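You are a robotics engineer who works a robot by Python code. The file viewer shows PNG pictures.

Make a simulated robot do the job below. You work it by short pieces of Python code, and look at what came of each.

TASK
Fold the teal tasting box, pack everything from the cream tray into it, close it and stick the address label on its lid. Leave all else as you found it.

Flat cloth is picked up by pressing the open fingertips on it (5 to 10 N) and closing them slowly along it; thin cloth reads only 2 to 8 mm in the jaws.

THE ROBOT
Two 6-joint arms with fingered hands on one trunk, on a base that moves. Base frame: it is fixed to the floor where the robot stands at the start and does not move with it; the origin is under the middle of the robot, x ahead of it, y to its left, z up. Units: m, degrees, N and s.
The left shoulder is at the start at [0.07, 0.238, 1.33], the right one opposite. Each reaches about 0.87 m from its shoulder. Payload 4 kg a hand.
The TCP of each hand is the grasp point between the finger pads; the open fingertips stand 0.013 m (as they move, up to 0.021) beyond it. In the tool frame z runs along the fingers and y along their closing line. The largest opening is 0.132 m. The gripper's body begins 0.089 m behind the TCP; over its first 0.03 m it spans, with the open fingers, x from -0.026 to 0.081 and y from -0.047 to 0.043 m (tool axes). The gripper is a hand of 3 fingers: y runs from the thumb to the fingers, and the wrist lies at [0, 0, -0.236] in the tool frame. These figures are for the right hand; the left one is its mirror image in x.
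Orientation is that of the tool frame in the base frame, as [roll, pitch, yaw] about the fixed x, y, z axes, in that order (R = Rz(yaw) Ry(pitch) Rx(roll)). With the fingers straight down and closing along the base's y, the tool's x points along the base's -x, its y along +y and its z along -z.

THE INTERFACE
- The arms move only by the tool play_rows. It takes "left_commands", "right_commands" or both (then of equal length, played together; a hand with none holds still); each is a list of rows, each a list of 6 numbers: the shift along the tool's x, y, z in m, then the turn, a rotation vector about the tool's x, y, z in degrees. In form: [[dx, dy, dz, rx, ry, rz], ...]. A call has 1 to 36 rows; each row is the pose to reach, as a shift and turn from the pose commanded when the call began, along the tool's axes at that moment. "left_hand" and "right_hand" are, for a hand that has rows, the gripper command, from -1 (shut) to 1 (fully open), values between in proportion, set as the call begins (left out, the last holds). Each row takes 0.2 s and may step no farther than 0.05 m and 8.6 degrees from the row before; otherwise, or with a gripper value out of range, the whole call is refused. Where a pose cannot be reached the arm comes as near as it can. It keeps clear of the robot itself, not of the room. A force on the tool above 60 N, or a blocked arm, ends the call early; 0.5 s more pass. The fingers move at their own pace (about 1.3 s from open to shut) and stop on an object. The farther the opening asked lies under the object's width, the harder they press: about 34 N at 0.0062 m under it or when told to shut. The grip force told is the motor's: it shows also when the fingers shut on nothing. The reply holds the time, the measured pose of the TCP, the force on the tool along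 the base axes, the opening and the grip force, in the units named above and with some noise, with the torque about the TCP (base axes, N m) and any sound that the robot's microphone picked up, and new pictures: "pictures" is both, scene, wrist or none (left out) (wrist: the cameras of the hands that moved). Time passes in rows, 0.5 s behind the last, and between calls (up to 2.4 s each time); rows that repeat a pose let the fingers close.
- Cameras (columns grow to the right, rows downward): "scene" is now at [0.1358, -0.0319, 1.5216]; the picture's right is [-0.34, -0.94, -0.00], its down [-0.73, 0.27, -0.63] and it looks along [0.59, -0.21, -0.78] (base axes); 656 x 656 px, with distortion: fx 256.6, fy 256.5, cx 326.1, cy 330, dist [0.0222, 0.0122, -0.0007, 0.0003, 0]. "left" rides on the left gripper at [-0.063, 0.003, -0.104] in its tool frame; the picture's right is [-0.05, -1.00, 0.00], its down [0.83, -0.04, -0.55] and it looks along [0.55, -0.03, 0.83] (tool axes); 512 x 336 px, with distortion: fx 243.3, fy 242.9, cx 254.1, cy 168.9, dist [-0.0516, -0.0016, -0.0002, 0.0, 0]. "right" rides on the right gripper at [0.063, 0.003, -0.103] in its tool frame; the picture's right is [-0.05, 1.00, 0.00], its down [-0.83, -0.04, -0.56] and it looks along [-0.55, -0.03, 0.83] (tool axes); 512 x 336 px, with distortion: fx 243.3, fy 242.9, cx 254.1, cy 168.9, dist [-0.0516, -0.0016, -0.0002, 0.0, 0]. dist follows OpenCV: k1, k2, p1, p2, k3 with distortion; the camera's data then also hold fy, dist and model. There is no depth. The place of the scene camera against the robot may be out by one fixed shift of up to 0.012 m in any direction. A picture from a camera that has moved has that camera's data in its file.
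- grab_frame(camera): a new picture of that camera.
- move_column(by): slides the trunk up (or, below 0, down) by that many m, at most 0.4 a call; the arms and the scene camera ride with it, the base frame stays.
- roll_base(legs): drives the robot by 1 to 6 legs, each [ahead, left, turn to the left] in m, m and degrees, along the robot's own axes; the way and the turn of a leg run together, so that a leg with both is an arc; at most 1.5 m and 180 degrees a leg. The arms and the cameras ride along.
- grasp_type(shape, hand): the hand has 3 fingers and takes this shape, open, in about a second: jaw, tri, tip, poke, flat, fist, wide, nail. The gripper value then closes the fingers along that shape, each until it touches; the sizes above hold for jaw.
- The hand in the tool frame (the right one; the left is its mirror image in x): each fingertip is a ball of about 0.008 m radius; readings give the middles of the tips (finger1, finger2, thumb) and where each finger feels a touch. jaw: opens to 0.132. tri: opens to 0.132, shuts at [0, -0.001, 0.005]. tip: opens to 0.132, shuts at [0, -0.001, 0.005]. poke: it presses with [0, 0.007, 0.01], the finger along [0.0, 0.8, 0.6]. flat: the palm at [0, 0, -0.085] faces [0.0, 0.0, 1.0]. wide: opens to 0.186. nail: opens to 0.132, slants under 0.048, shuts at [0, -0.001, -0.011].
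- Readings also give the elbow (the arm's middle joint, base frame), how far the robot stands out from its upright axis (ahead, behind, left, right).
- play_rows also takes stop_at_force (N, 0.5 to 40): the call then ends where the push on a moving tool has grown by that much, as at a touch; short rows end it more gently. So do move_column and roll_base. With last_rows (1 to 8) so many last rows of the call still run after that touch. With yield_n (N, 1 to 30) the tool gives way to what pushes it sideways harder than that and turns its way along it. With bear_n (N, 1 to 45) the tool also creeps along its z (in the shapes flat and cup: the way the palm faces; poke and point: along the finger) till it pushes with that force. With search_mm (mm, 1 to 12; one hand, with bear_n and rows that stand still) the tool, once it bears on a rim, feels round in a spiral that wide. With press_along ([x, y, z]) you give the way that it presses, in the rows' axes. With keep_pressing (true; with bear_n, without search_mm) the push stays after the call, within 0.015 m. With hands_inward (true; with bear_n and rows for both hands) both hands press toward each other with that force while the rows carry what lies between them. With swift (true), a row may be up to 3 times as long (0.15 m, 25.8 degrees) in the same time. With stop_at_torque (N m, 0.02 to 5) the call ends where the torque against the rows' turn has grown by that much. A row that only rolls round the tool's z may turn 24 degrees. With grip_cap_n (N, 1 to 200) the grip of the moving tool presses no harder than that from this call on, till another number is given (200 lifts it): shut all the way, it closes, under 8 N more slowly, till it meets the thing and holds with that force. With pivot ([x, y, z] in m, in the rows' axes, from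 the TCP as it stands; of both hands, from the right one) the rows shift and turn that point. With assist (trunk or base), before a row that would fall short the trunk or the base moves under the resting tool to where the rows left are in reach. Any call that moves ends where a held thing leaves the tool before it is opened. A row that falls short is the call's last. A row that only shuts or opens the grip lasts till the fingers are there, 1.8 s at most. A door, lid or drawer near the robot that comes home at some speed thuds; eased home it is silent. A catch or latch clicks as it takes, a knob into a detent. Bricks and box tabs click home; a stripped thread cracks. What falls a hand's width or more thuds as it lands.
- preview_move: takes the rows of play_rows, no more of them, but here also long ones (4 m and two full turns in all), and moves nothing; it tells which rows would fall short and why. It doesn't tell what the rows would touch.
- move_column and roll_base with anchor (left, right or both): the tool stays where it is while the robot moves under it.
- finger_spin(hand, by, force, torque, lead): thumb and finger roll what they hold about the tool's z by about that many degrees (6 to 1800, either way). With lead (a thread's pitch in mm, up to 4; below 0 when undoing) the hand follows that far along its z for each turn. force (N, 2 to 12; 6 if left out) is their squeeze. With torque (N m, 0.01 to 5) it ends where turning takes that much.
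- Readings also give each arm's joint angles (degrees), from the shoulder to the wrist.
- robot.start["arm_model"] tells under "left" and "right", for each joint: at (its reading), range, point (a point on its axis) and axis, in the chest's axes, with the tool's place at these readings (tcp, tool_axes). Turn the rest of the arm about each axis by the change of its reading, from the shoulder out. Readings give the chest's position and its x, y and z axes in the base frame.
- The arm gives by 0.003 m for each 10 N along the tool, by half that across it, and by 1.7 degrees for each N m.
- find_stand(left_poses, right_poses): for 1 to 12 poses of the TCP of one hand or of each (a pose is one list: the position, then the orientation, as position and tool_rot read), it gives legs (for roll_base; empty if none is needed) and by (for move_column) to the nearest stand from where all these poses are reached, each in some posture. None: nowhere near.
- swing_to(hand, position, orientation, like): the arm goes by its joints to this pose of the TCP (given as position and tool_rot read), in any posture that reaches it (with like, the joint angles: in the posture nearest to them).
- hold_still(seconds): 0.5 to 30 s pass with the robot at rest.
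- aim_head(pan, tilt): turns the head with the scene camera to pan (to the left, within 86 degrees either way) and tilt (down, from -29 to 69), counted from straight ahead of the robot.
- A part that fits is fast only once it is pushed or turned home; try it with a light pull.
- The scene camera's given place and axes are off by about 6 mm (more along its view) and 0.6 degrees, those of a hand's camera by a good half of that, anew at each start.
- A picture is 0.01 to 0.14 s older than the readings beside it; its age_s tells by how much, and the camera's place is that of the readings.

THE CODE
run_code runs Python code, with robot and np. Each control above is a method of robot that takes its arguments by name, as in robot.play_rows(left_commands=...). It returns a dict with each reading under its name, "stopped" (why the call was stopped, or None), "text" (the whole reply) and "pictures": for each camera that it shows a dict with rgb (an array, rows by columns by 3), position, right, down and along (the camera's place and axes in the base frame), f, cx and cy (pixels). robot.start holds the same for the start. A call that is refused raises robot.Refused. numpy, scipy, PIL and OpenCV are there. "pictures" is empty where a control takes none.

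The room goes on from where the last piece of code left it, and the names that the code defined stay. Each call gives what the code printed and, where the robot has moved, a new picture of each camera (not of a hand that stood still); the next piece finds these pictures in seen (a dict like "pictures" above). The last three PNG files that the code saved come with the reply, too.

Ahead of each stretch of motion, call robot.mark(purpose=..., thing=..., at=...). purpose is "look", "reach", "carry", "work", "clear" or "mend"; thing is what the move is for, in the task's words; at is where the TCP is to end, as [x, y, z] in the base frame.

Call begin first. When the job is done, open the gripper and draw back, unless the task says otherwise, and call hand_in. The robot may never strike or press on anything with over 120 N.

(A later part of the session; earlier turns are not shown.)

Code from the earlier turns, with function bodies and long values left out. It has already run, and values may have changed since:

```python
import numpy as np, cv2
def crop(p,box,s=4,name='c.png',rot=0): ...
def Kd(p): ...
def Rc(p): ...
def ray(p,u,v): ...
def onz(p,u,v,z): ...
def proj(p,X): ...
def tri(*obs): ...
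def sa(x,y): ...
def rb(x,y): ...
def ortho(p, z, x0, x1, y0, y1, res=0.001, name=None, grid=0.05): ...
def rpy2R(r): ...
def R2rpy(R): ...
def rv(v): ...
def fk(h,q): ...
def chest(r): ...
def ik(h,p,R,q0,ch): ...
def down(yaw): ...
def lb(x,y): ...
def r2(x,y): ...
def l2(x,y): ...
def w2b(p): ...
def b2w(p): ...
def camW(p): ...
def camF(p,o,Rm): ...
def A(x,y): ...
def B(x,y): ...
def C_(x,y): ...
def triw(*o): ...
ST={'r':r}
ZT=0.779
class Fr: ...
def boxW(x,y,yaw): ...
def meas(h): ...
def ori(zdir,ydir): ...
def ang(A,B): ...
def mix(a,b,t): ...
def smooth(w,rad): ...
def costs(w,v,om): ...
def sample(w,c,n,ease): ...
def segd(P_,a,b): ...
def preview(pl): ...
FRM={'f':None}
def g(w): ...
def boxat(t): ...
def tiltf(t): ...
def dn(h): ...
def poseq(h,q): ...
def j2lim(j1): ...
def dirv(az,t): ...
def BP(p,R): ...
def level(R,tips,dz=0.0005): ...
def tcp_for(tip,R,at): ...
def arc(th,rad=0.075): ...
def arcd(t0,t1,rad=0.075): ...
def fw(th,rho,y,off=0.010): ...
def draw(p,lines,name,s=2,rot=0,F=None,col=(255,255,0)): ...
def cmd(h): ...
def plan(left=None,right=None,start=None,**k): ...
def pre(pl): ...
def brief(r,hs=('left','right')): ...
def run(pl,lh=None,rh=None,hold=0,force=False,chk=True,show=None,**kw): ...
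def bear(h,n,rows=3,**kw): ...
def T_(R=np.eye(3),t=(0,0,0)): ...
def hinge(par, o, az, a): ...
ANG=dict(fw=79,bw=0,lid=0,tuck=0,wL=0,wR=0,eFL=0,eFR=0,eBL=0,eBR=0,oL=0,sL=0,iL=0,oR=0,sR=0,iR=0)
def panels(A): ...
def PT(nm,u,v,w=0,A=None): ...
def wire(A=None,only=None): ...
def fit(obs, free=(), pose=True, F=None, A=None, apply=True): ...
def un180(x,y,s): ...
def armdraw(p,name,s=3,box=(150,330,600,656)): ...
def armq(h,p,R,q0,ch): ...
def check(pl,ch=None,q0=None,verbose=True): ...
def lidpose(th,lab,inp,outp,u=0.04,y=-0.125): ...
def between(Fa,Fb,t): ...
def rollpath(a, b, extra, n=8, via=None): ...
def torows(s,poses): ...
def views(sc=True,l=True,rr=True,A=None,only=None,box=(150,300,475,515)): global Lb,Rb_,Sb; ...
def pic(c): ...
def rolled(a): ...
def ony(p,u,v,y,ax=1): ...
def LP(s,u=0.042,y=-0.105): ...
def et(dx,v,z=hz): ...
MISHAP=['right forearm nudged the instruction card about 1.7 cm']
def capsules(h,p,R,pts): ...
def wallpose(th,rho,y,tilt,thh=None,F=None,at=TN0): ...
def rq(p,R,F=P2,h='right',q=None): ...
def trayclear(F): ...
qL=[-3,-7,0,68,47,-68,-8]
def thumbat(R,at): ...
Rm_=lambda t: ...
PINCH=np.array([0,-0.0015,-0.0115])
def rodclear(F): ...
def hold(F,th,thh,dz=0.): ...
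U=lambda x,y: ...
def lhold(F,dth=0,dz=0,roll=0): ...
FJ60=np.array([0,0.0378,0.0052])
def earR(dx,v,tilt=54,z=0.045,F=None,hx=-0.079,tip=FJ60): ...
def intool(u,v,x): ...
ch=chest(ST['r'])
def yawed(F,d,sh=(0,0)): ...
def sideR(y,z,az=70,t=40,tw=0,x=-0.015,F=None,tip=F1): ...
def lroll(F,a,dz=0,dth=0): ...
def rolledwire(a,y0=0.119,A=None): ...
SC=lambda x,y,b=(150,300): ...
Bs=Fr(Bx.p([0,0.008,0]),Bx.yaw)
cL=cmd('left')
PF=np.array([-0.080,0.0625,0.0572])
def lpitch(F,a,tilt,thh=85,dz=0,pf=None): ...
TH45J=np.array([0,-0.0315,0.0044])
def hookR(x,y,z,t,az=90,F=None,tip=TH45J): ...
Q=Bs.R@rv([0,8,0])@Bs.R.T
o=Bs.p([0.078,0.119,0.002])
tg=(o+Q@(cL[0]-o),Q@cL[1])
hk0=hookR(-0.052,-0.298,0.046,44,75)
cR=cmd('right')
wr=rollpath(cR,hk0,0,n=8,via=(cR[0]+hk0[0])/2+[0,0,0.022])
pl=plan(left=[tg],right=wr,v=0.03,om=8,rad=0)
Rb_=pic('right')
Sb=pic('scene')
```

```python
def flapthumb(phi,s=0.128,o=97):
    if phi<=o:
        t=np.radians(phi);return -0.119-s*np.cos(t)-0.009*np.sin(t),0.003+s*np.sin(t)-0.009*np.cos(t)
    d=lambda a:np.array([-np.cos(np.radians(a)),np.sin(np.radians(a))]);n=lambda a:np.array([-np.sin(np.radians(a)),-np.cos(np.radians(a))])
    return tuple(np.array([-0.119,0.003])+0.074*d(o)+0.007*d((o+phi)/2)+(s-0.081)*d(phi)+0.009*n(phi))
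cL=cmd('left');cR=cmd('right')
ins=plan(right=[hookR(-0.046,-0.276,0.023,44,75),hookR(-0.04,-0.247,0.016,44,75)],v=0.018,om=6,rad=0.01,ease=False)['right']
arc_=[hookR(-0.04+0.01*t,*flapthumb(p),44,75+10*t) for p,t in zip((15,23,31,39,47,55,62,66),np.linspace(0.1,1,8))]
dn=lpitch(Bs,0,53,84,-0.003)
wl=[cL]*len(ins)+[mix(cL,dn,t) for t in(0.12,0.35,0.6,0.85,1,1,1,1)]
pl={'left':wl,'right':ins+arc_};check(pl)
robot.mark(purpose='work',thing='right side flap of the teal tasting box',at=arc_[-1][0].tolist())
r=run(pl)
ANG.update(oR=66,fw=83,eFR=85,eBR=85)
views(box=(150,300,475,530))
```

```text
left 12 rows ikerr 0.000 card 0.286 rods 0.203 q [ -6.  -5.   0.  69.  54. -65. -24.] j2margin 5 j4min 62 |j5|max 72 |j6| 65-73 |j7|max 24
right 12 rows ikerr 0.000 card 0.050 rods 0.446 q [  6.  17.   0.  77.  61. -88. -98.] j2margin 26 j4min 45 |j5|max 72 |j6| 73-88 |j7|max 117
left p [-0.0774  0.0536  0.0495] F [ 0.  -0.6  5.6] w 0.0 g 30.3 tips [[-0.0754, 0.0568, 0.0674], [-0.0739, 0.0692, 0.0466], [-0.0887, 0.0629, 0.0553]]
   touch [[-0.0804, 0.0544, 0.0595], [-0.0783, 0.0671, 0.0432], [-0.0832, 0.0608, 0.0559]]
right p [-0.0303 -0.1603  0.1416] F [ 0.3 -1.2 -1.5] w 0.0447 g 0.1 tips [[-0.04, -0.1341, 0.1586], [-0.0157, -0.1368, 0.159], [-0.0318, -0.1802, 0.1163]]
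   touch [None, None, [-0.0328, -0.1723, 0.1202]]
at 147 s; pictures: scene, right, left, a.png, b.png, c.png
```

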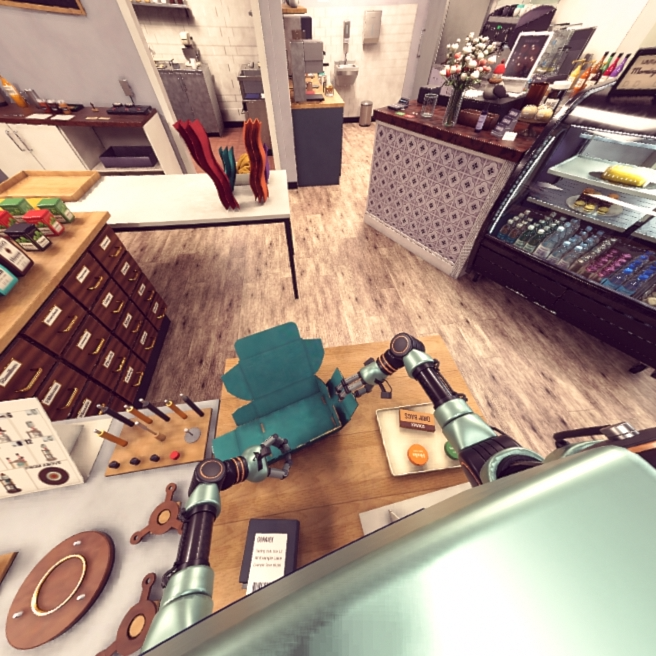

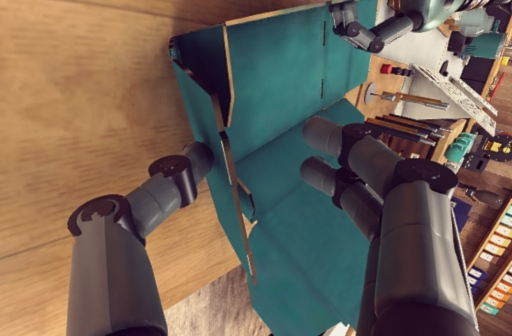

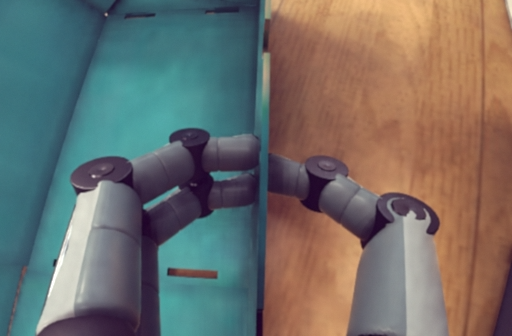

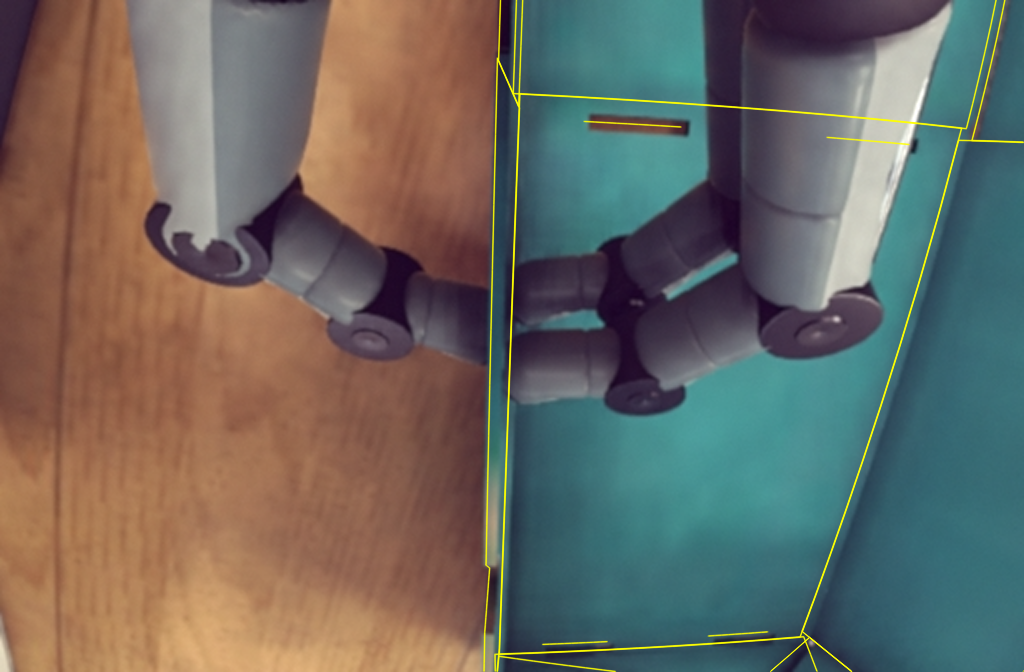

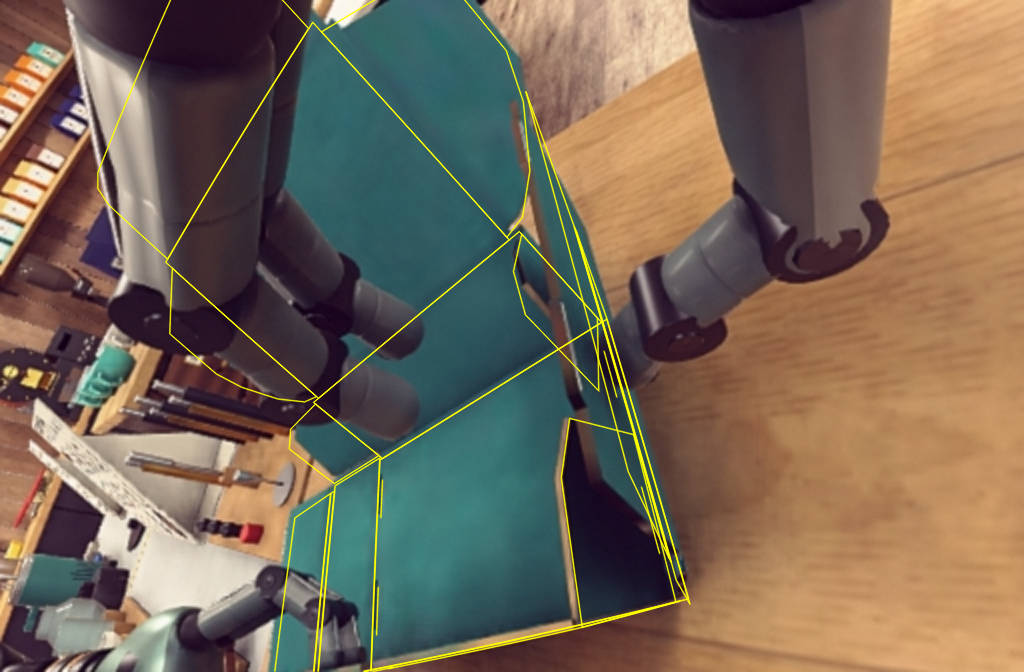

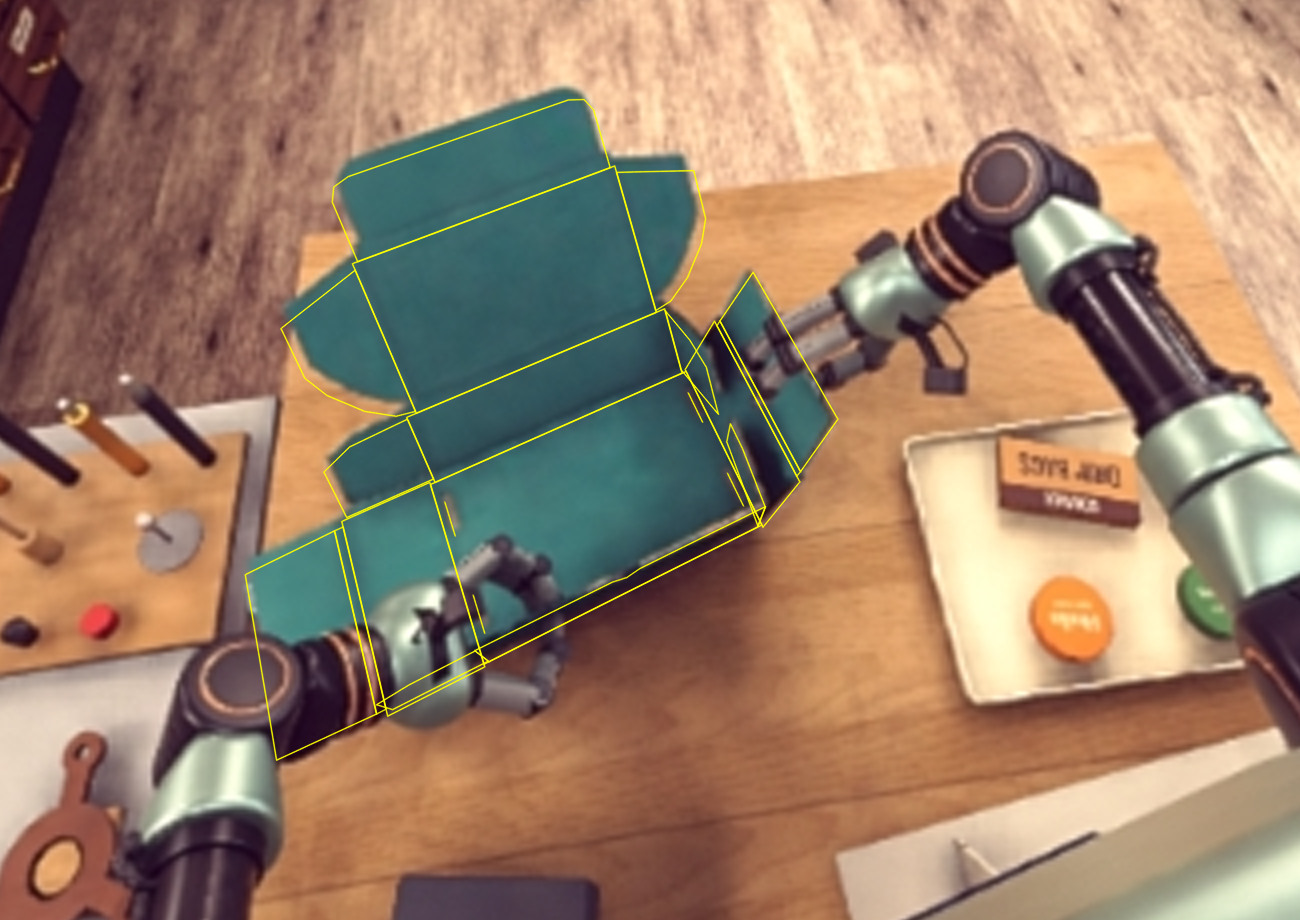

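```python
PF=np.array([-0.0775,0.0625,0.0572]);dn=lpitch(Bs,0,53,88,-0.0055)
phs=(72,81,90,99,114,129,142,152)
arc_=[hookR(-0.03+0.012*t,*flapthumb(p),44+2*t,85+5*t) for p,t in zip(phs,np.linspace(0.12,1,8))]
cL=cmd('left');pl={'left':[mix(cL,dn,t) for t in(0.4,0.8,1,1,1,1,1,1)],'right':arc_};check(pl)
robot.mark(purpose='work',thing='right side wall of the teal tasting box',at=arc_[-1][0].tolist())
r=run(pl)
ANG.update(oR=97,sR=27,iR=28,fw=87,eFR=92,eBR=100)
views(box=(150,300,475,530))
```

```text
left 8 rows ikerr 0.000 card 0.289 rods 0.213 q [ -3.  -5.   0.  65.  54. -67. -21.] j2margin 5 j4min 65 |j5|max 54 |j6| 66-67 |j7|max 23
right 8 rows ikerr 0.000 card 0.038 rods 0.344 q [  8.   2.   0.  75.  48. -90. -99.] j2margin 12 j4min 75 |j5|max 60 |j6| 89-91 |j7|max 99
left p [-0.0761  0.0529  0.0487] F [ 0.6 -1.7 12.4] w 0.0 g 29.8 tips [[-0.0729, 0.0561, 0.0665], [-0.0727, 0.0685, 0.0455], [-0.0871, 0.0627, 0.0554]]
   touch [[-0.0787, 0.0543, 0.0602], [-0.0768, 0.0663, 0.0404], [-0.082, 0.0601, 0.0557]]
right p [-0.0182 -0.05    0.141 ] F [-0.9 -2.2  2.8] w 0.0435 g 0.1 tips [[-0.0303, -0.0254, 0.1589], [-0.0059, -0.0258, 0.1592], [-0.0172, -0.0675, 0.1173]]
   touch [None, None, [-0.0228, -0.0637, 0.1065]]
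at 149 s; pictures: scene, right, left, a.png, b.png, c.png
```

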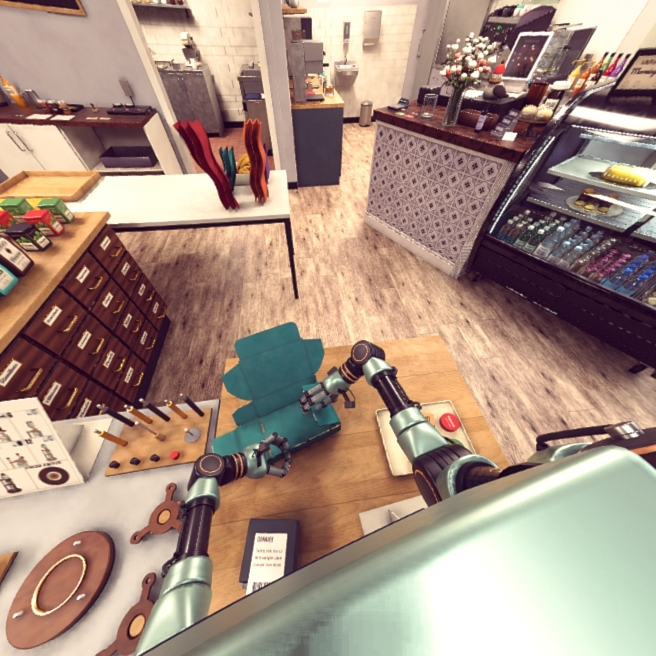

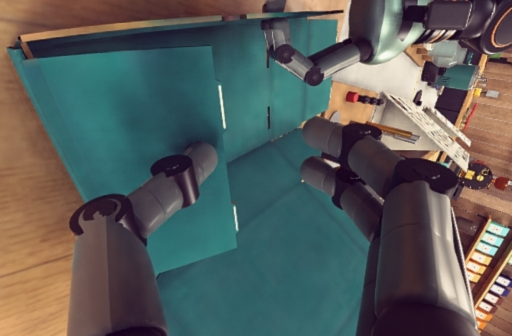

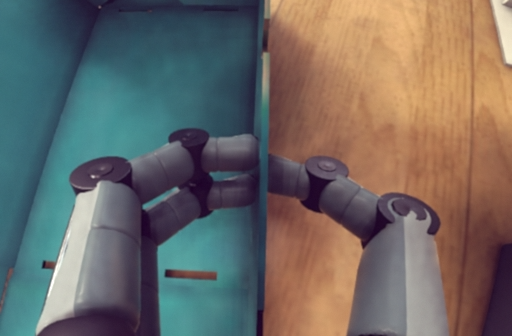

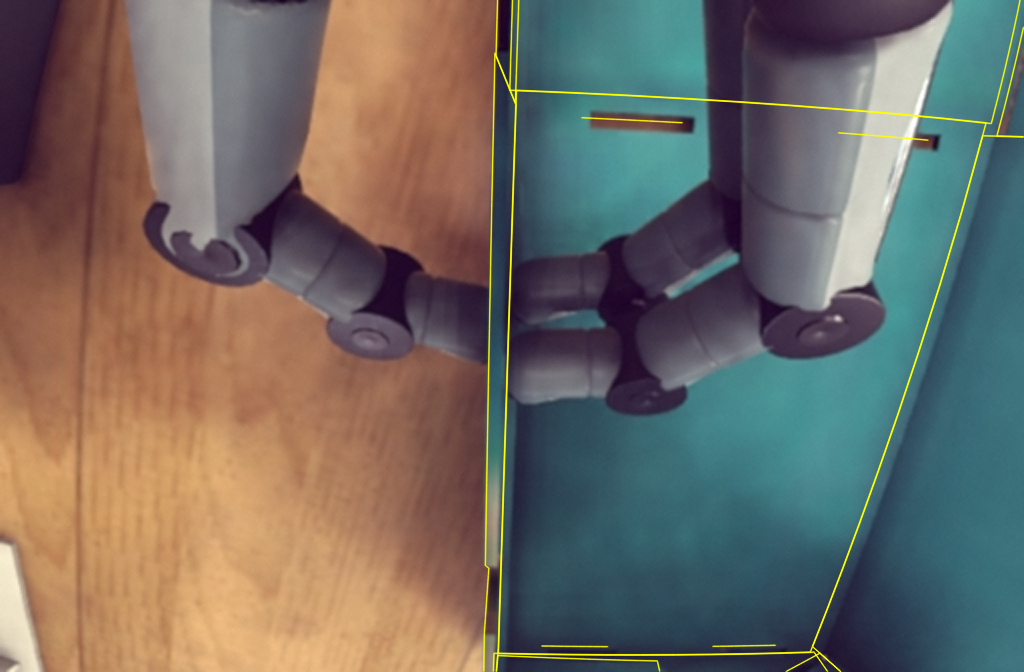

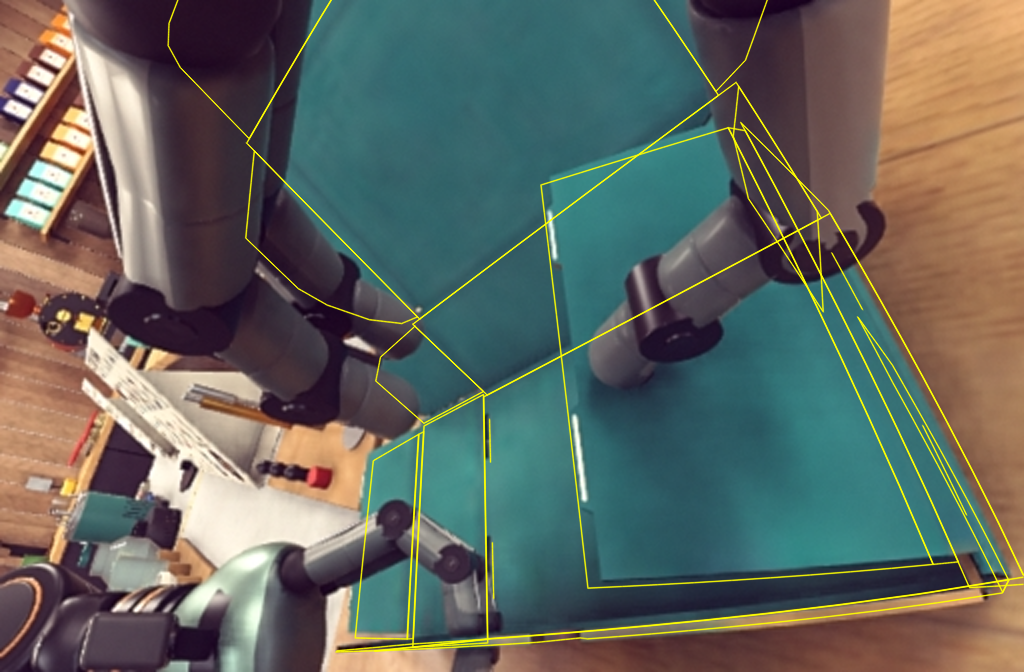

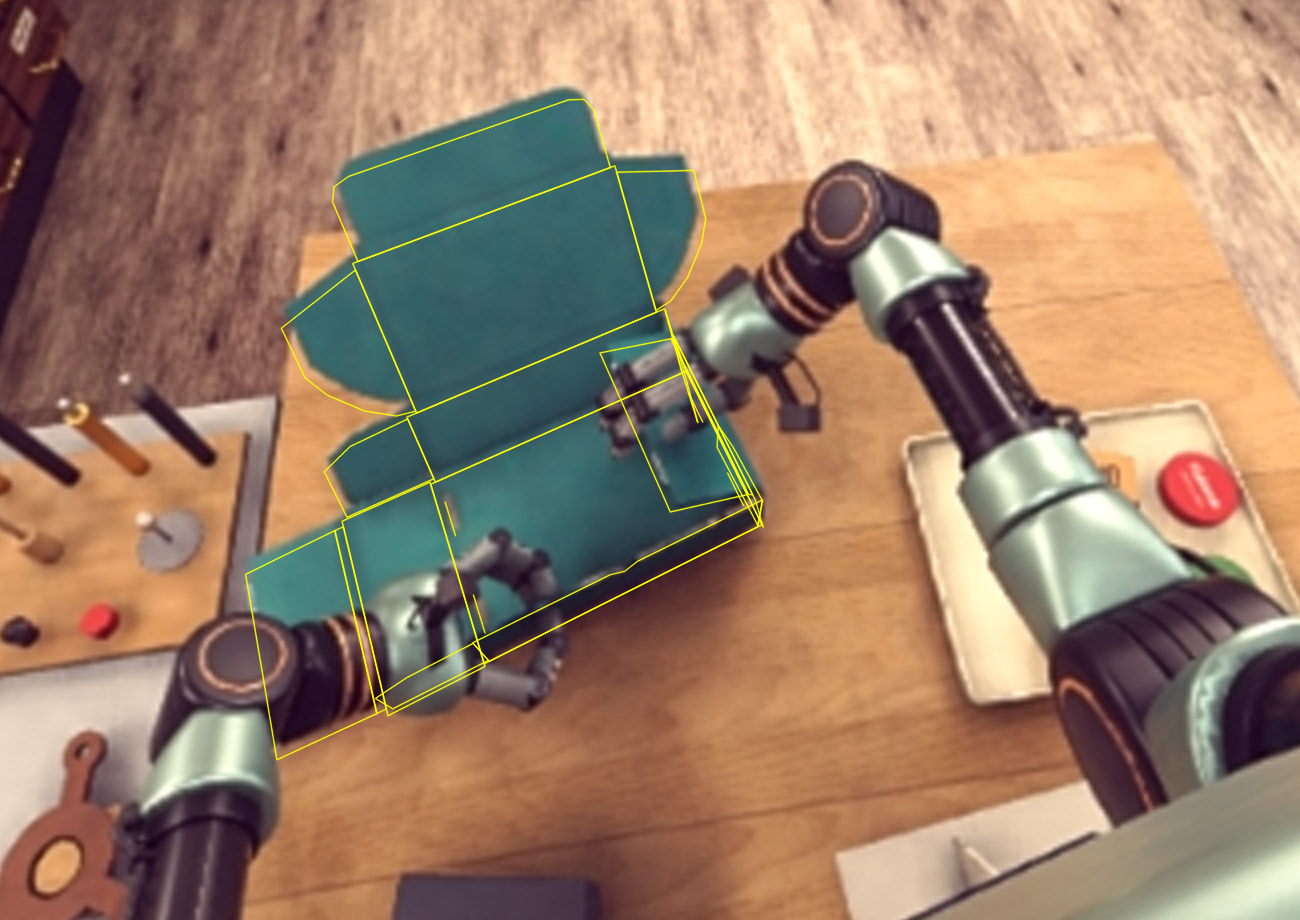

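```python
FRM['f']=Bx=Fr(Bs.p([0.002,0.001,0]),Bs.yaw)
TJ=np.array([0,-0.039,0.0044])
kp=[(-0.018,-0.088,0.1025,48),(-0.017,-0.106,0.0925,50),(-0.016,-0.118,0.083,50),(-0.015,-0.123,0.069,49),(-0.014,-0.125,0.062,32),(-0.012,-0.128,0.053,19),(-0.012,-0.129,0.043,14)]
wr=[hookR(x,y,z,t,90,tip=TJ) for x,y,z,t in kp]
pl=plan(right=wr,v=0.016,om=6.5,rad=0.003);check(pl)
for p,R in pl['right']: print(Bx.inv(p+R@TJ)[1:].round(3),Bx.inv(p+R@FJ60)[1:].round(3),end=' | ')
print()
robot.mark(purpose='work',thing='right inner wall of the teal tasting box',at=wr[-1][0].tolist())
r=run(pl,rh=g(0.06),show=('left','right'))
ANG.update(oR=91,sR=58,iR=58,fw=88,eFR=90,eBR=90,bw=80)
views(box=(150,300,475,530))
```

```text
right 11 rows ikerr 0.000 card 0.040 rods 0.350 q [  9.  -7.   0.  70.   7. -81. -96.] j2margin 3 j4min 60 |j5|max 57 |j6| 81-89 |j7|max 109
[-0.082  0.104] [-0.03  0.16] | [-0.095  0.098] [-0.044  0.156] | [-0.108  0.091] [-0.058  0.149] | [-0.119  0.081] [-0.069  0.139] | [-0.123  0.068] [-0.07   0.124] | [-0.124  0.065] [-0.066  0.115] | [-0.125  0.063] [-0.061  0.106] | [-0.126  0.06 ] [-0.058  0.096] | [-0.127  0.055] [-0.056  0.084] | [-0.129  0.048] [-0.055  0.069] | [-0.129  0.043] [-0.054  0.061] | 
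STOPPED: stopped in row 11 (right hand): the force on the tool passed its limit at 61 N (the readings are from after th
left p [-0.0741  0.0515  0.0489] F [-3.5  2.8  8.4] w 0.0 g 30.4 tips [[-0.0698, 0.0546, 0.0666], [-0.0695, 0.0671, 0.0458], [-0.0841, 0.0623, 0.0561]]
   touch [[-0.0756, 0.0495, 0.0651], [-0.0755, 0.0641, 0.0468], [-0.0781, 0.0601, 0.0513]]
right p [-0.0066 -0.0926  0.0879] F [-1.4 -3.8  3.9] w 0.0715 g 0.1 tips [[-0.0179, -0.0568, 0.0929], [0.0055, -0.058, 0.092], [-0.0077, -0.1629, 0.0677]]
   touch [None, None, [-0.0071, -0.1598, 0.0618]]
   stops so far : 1, the hardest at 61 N
Traceback (most recent call last):
  File "code98", line 9, in <module>
    r=run(pl,rh=g(0.06),show=('left','right'))
  File "code42", line 32, in run
    if not force: raise RuntimeError('unexpected stop / short')
                  ^^^^^^^^^^^^^^^^^^^^^^^^^^^^^^^^^^^^^^^^^^^^^
RuntimeError: unexpected stop / short
at 152 s; hardest force stop 61 N; pictures: scene, right
```

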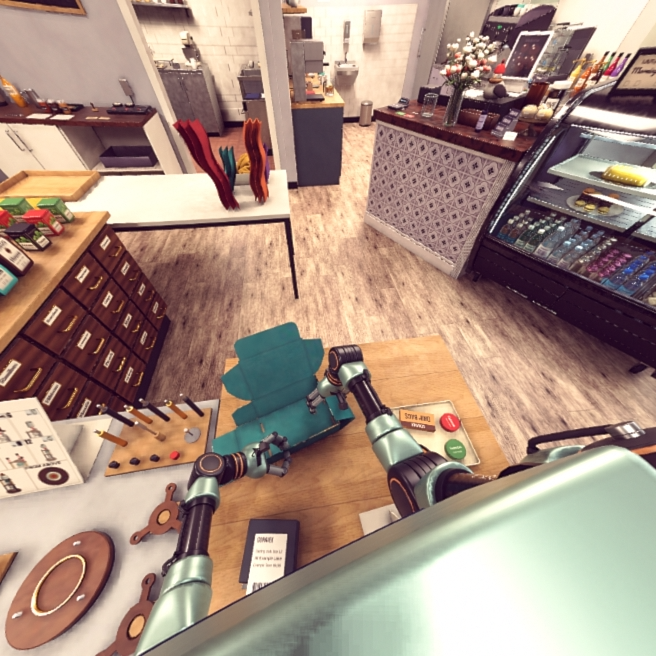

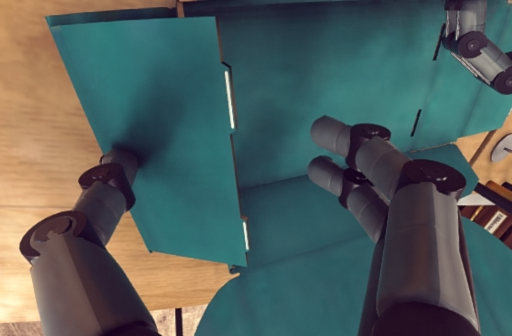

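```python
MISHAP.append('force stop 61 N: right thumb pressed on the side flap near its top crease')
print(ST['r']['text'])
ANG.update(oR=50,sR=50,iR=50)
views(box=(150,300,475,530))
```

```text
time: 151.9
left_position: [0.8775, -0.3051, 0.8279]
left_tool_rot: [175.6, 53.0, 95.2]
left_force: [-3.9, 2.3, 8.4]
left_ft_torque: [-0.03, 0.15, 0.1]
left_width: 0.0
left_finger_force: 30.4
left_shape: nail
left_fingertips: [[-0.0121, 0.0051, -0.013], [0.012, 0.0045, -0.0105], [0.0004, -0.0096, -0.0133]]
left_touch: [[-0.0142, -0.0008, -0.0082], [0.0092, -0.0014, -0.0089], [0.0031, -0.0038, -0.0084]]
left_joint angles: [-4.3, -4.5, 0.0, 67.9, 53.9, -67.1, -20.1]
left_elbow: [0.5732, -0.119, 1.1379]
right_position: [0.9654, -0.4378, 0.8669]
right_tool_rot: [164.1, -0.2, -172.3]
right_force: [-0.8, -4.0, 3.9]
right_ft_torque: [-0.39, -0.01, -0.12]
right_width: 0.0715
right_finger_force: 0.1
right_shape: jaw
right_fingertips: [[0.0118, 0.0357, 0.005], [-0.0116, 0.0346, 0.0056], [0.0002, -0.0731, 0.0002]]
right_touch: [-, -, [-0.0004, -0.0717, 0.0067]]
right_joint angles: [8.1, -6.7, 0.0, 78.0, 9.2, -87.3, -94.4]
right_elbow: [0.6614, -0.5282, 1.1473]
right joints allow a turn about the tool's z of: [260.0, -70.0]
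trunk travel left (down, up): [-0.905, 0.035]
robot x, y, heading: [0.5042, -0.3369, 2.8]
stands out: [0.498, 0.268, 0.295, 0.3]
chest position: [0.5094, -0.3381, 1.4573]
chest axes: [[0.9988, 0.0498, -0.002], [-0.0498, 0.9988, 0.0013], [0.0021, -0.0012, 1.0]]
head pan, tilt: [-20.1, 51.1]
stops so far: 1, the hardest at 61 N
stopped in row 11 (right hand): the force on the tool passed its limit at 61 N (the readings are from after the stop); the commanded pose is now the measured one
at 153 s; pictures: a.png, b.png, c.png
```

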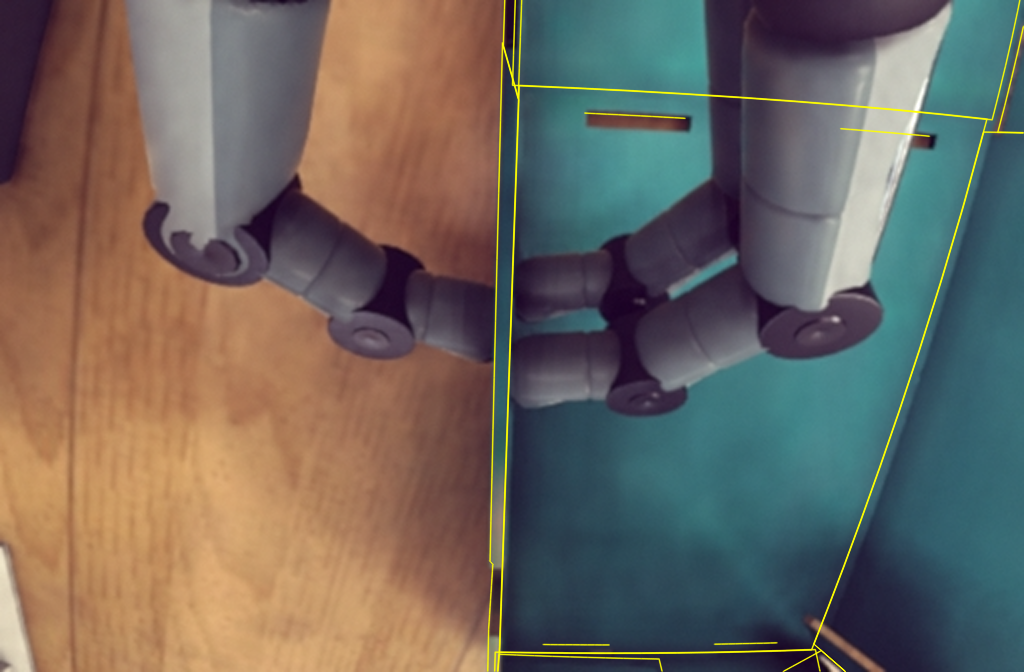

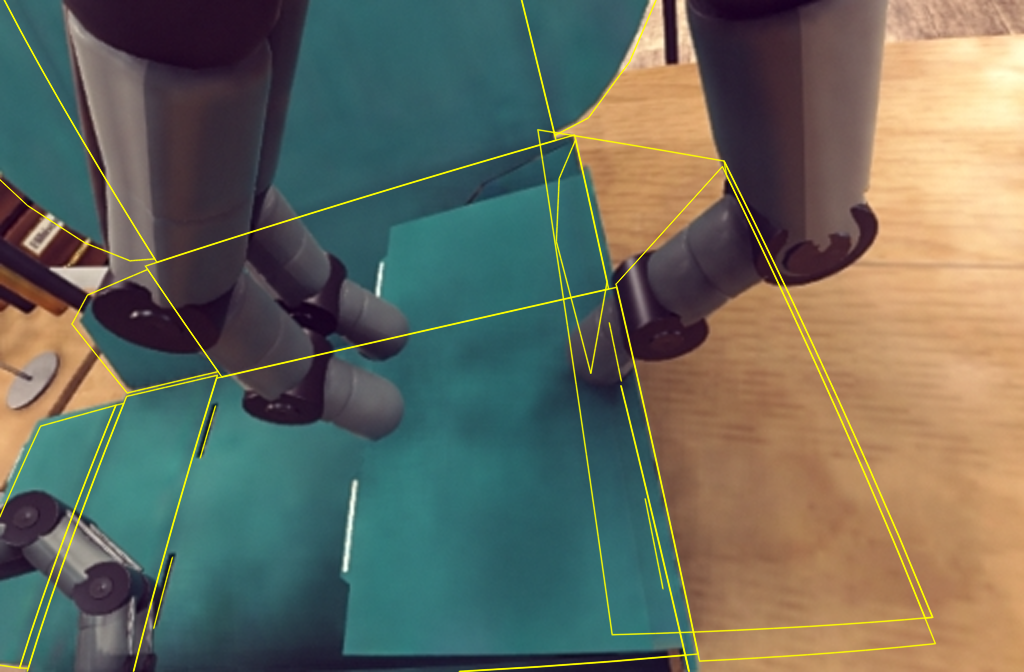

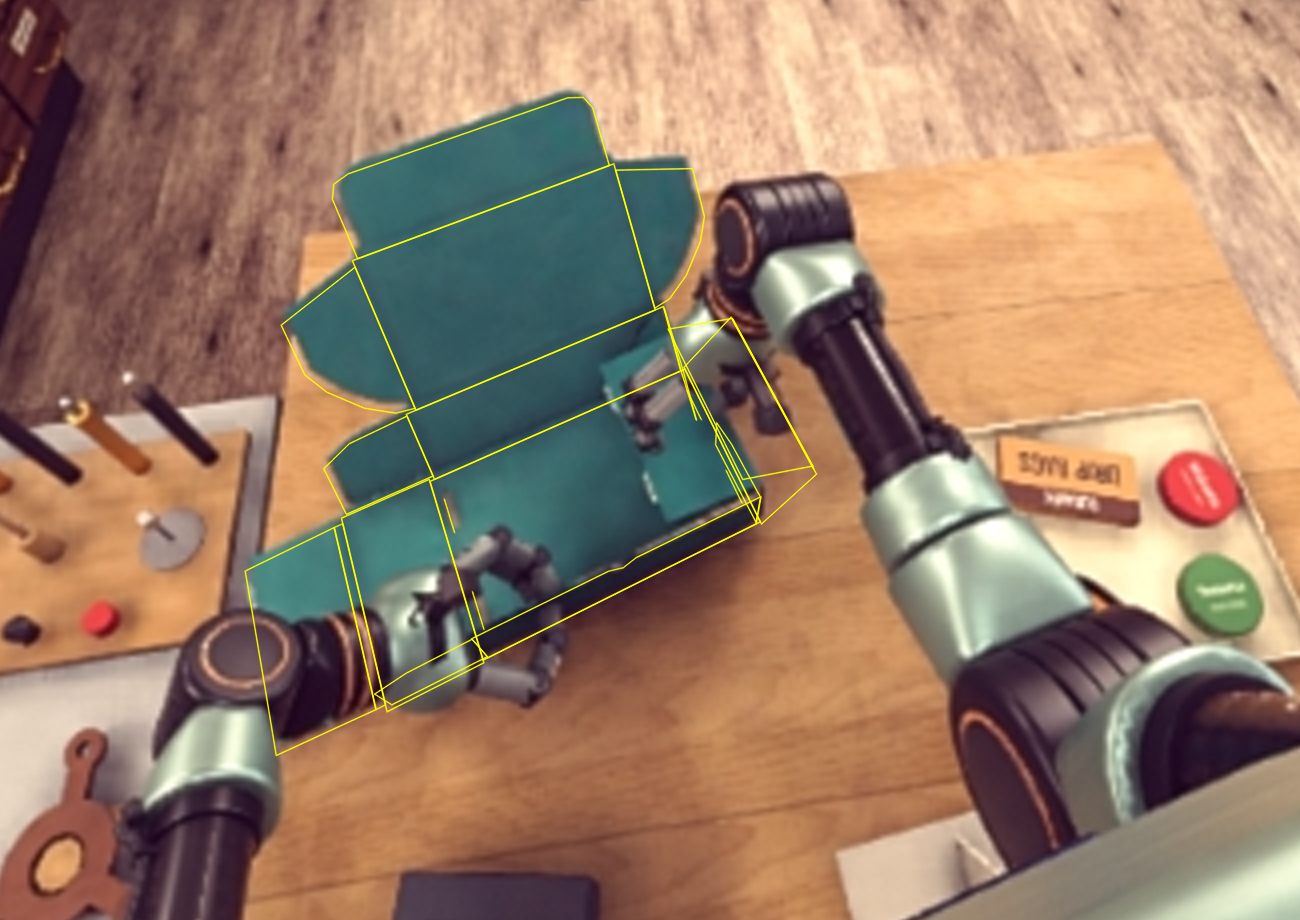

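```python
r=robot.hold_still(seconds=0.5);ST['r']=r;brief(r);print(r['right_fingertips'],Bx.inv(cmd('right')[0]))
Rb_=pic('right');Sb=pic('scene');crop(Rb_,(0,0,512,336),2,'b.png',180)
```

```text
left p [-0.0756  0.0521  0.0499] Fmean [ 0.57 -0.46  4.89] w 0.0 g 29.8 tips [[-0.0715, 0.0553, 0.0676], [-0.0704, 0.0681, 0.0461], [-0.0857, 0.063, 0.057]]
   touch [[-0.078, 0.0517, 0.0634], [-0.0767, 0.0651, 0.044], [-0.0802, 0.0603, 0.0557]]
right p [-0.007  -0.0913  0.0981] Fmean [-3.31  0.34 20.44] w 0.0512 g 0.1 tips [[-0.0193, -0.0562, 0.1028], [0.0049, -0.0566, 0.1025], [-0.0069, -0.1215, 0.0861]]
   touch [None, None, [-0.0066, -0.1211, 0.0766]]
   stops so far : 1, the hardest at 61 N
[[0.0126, 0.0349, 0.0052], [-0.0116, 0.0346, 0.0056], [-0.0002, -0.0324, 0.0031]] [-0.0072 -0.0928  0.0882]
at 155 s; pictures: scene, right, b.png
```

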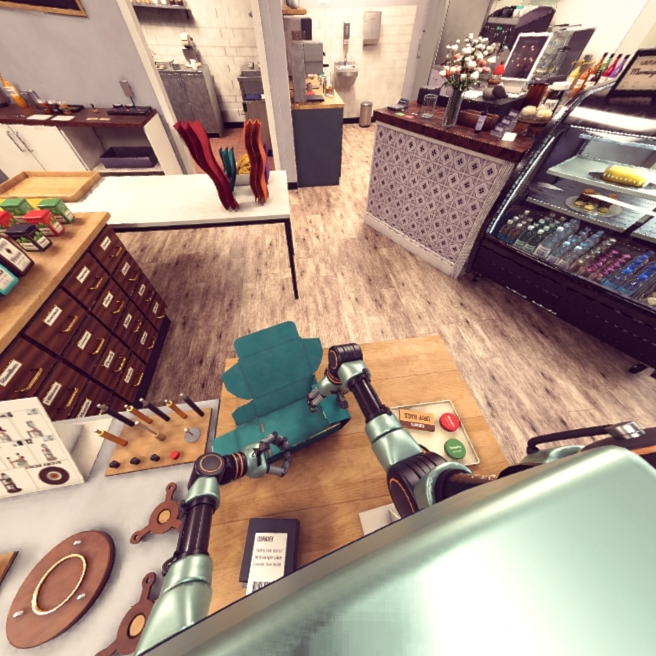

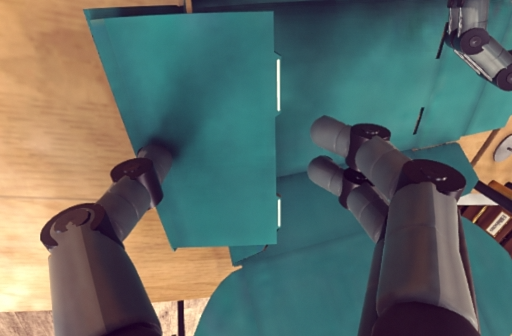

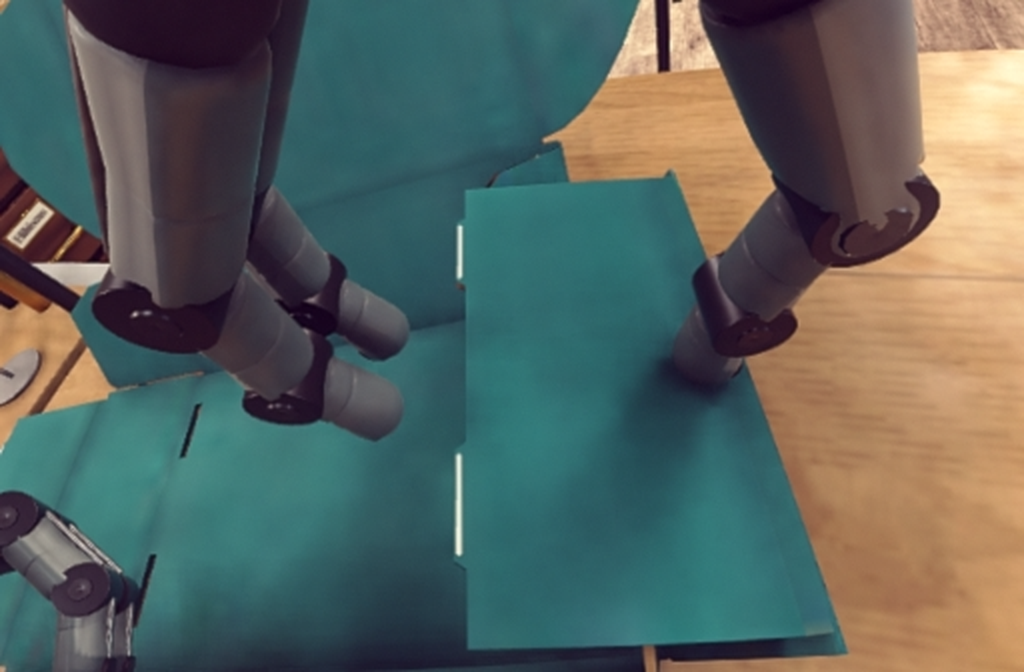

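```python
c=cmd('right');tg=(c[0]+[0,0,0.007],c[1])
robot.mark(purpose='mend',thing='right inner wall of the teal tasting box',at=tg[0].tolist())
r=run({'right':[mix(c,tg,0.5),tg,tg,tg]},force=True,show=('left','right'));print(r['right_fingertips'])
Rb_=pic('right');crop(Rb_,(0,0,512,336),2,'b.png',180)
```

```text
left p [-0.0751  0.0521  0.0499] Fmean [-1.17  0.52  5.56] w 0.0 g 30.4 tips [[-0.0709, 0.0552, 0.0676], [-0.0708, 0.0679, 0.0471], [-0.0852, 0.0629, 0.0571]]
   touch [[-0.0762, 0.0515, 0.0646], [-0.0761, 0.0654, 0.0456], [-0.0793, 0.0602, 0.0547]]
right p [-0.006  -0.0892  0.101 ] Fmean [-1.14  0.22  8.7 ] w 0.0484 g 0.0 tips [[-0.0179, -0.0557, 0.1062], [0.0059, -0.0548, 0.1062], [-0.0065, -0.1169, 0.0886]]
   touch [[-0.0196, -0.053, 0.0969], [0.0016, -0.0528, 0.0973], [-0.0055, -0.1166, 0.0784]]
   stops so far : 1, the hardest at 61 N
[[0.0121, 0.0335, 0.0047], [-0.0117, 0.0345, 0.0051], [0.0003, -0.0301, 0.0038]]
at 156 s; pictures: scene, right, b.png
```

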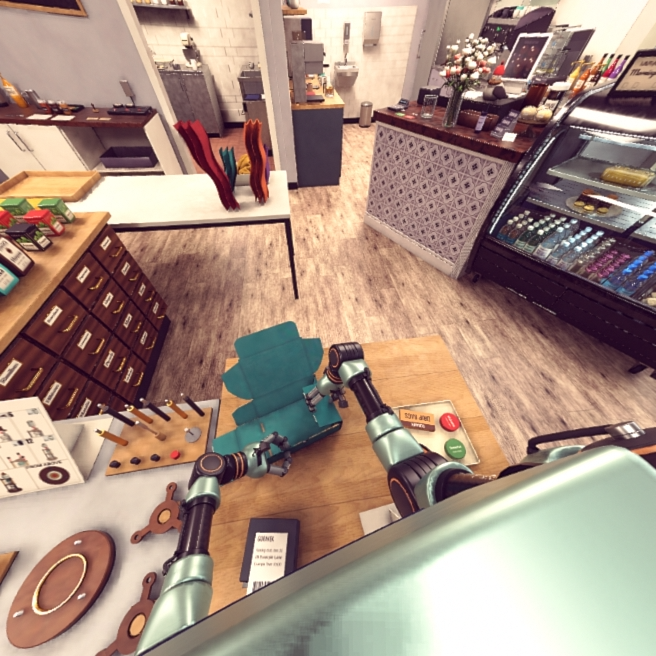

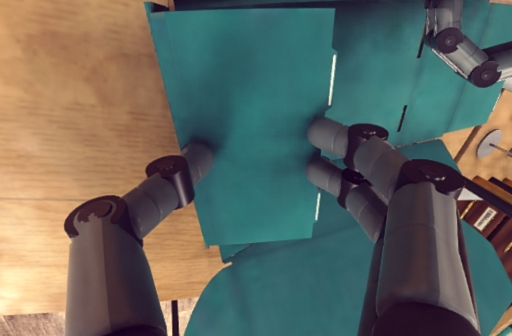

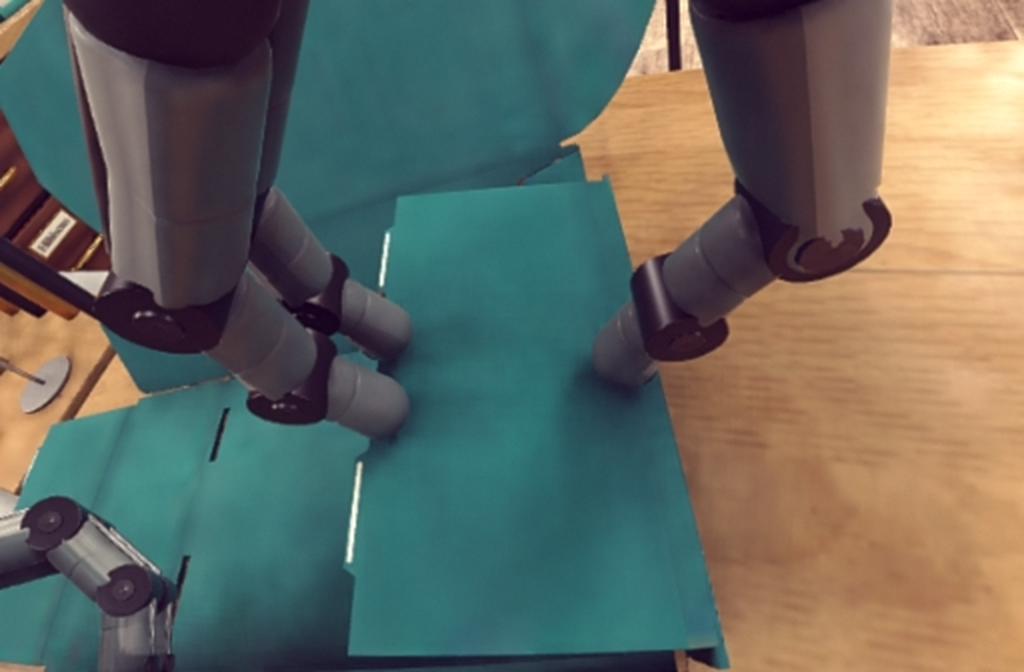

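```python
c=cmd('right')
robot.mark(purpose='mend',thing='right inner wall of the teal tasting box',at=c[0].tolist())
tg=(c[0]+Bx.R@np.array([0,-0.002,0.001]),c[1])
r=run({'right':[tg]*5},rh=g(0.033),force=True,show=('right',));print(r['right_fingertips'])
Rb_=pic('right');crop(Rb_,(0,0,512,336),2,'b.png',180)
```

```text
STOPPED: stopped in row 5 (right hand): the held thing left the tool; the commanded pose is now the measured one
right p [-0.0068 -0.0921  0.0996] Fmean [-0.38  0.57  6.99] w 0.0318 g 0.1 tips [[-0.0186, -0.0647, 0.1018], [0.0053, -0.0675, 0.1027], [-0.0061, -0.1118, 0.0916]]
   touch [[-0.0207, -0.0613, 0.0931], None, [-0.0085, -0.1092, 0.0804]]
   stops so far : 1, the hardest at 61 N
[[0.0121, 0.0267, 0.0059], [-0.0119, 0.0245, 0.0044], [-0.0008, -0.0212, 0.0018]]
at 158 s; pictures: scene, right, b.png
```

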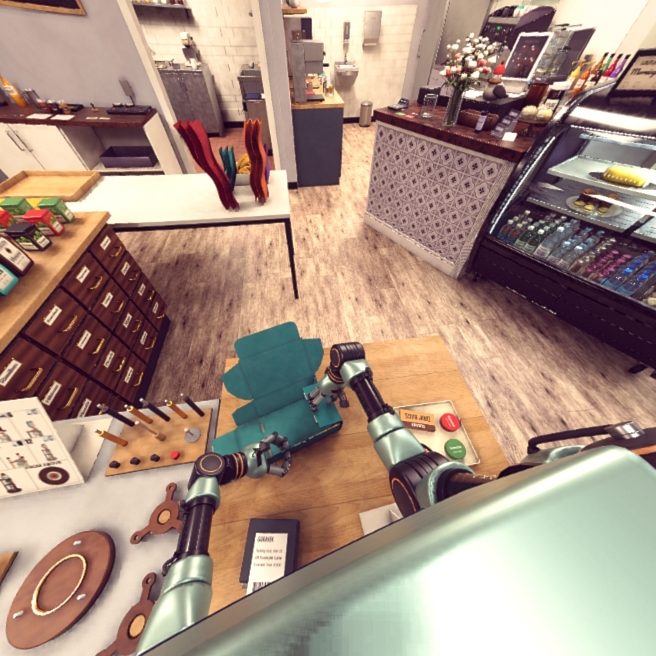

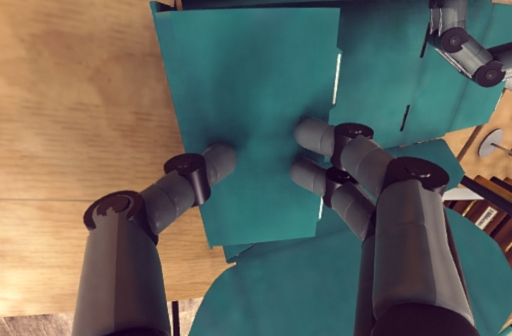

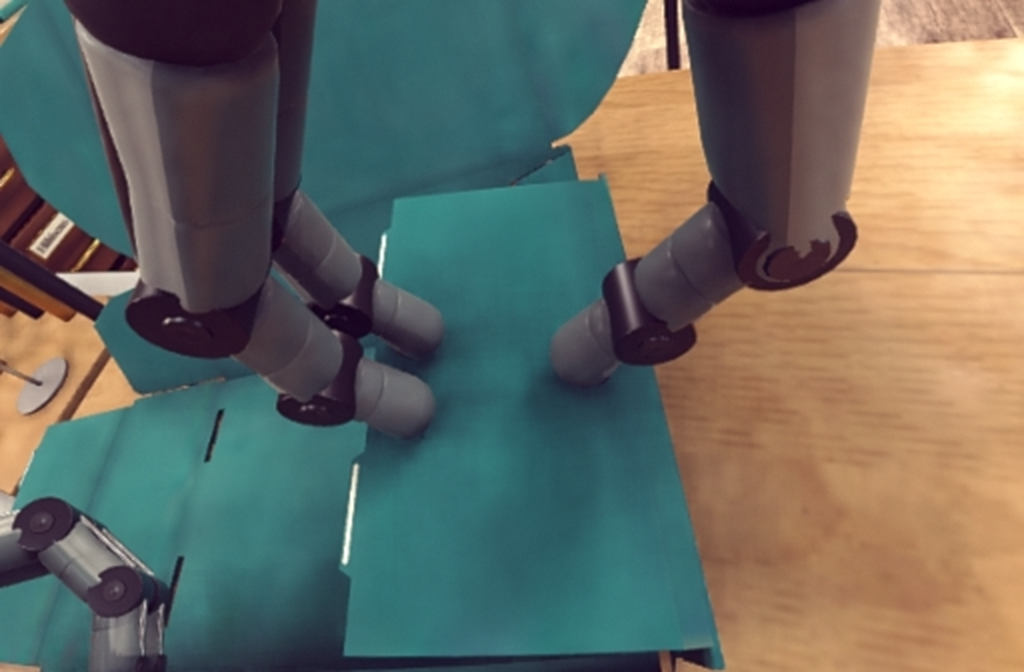

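```python
def yz(u,v,x): return ony(Rb_,*U(u,v),x,ax=0)[1:].round(4)
print('end',yz(344,655,-0.070),yz(394,198,0.070),'outer top',yz(722,668,-0.078),yz(605,176,0.078),'crease2',yz(668,651,-0.073),yz(578,181,0.073))
print('slots',Bx.inv(onz(Rb_,*U(213,437),ZT+0.004)),Bx.inv(onz(Rb_,*U(180,558),ZT+0.004)))
print('ear BR',ony(Rb_,*U(565,147),-0.115))
print(Bx.inv(cmd('right')[0]),Bx.R.T@cmd('right')[1])
```

```text
end [-0.0486  0.0974] [-0.0487  0.0981] outer top [-0.1239  0.0562] [-0.1239  0.0749] crease2 [-0.1134  0.0919] [-0.1138  0.0802]
slots [0.0404 0.1149 0.004 ] [-0.0241  0.1146  0.004 ]
ear BR [-0.0069 -0.115   0.1537]
[-0.0074 -0.0934  0.0966] [[-1.      0.0068  0.0039]
 [ 0.0076  0.9561  0.293 ]
 [-0.0017  0.293  -0.9561]]
at 158 s; pictures: scene
```

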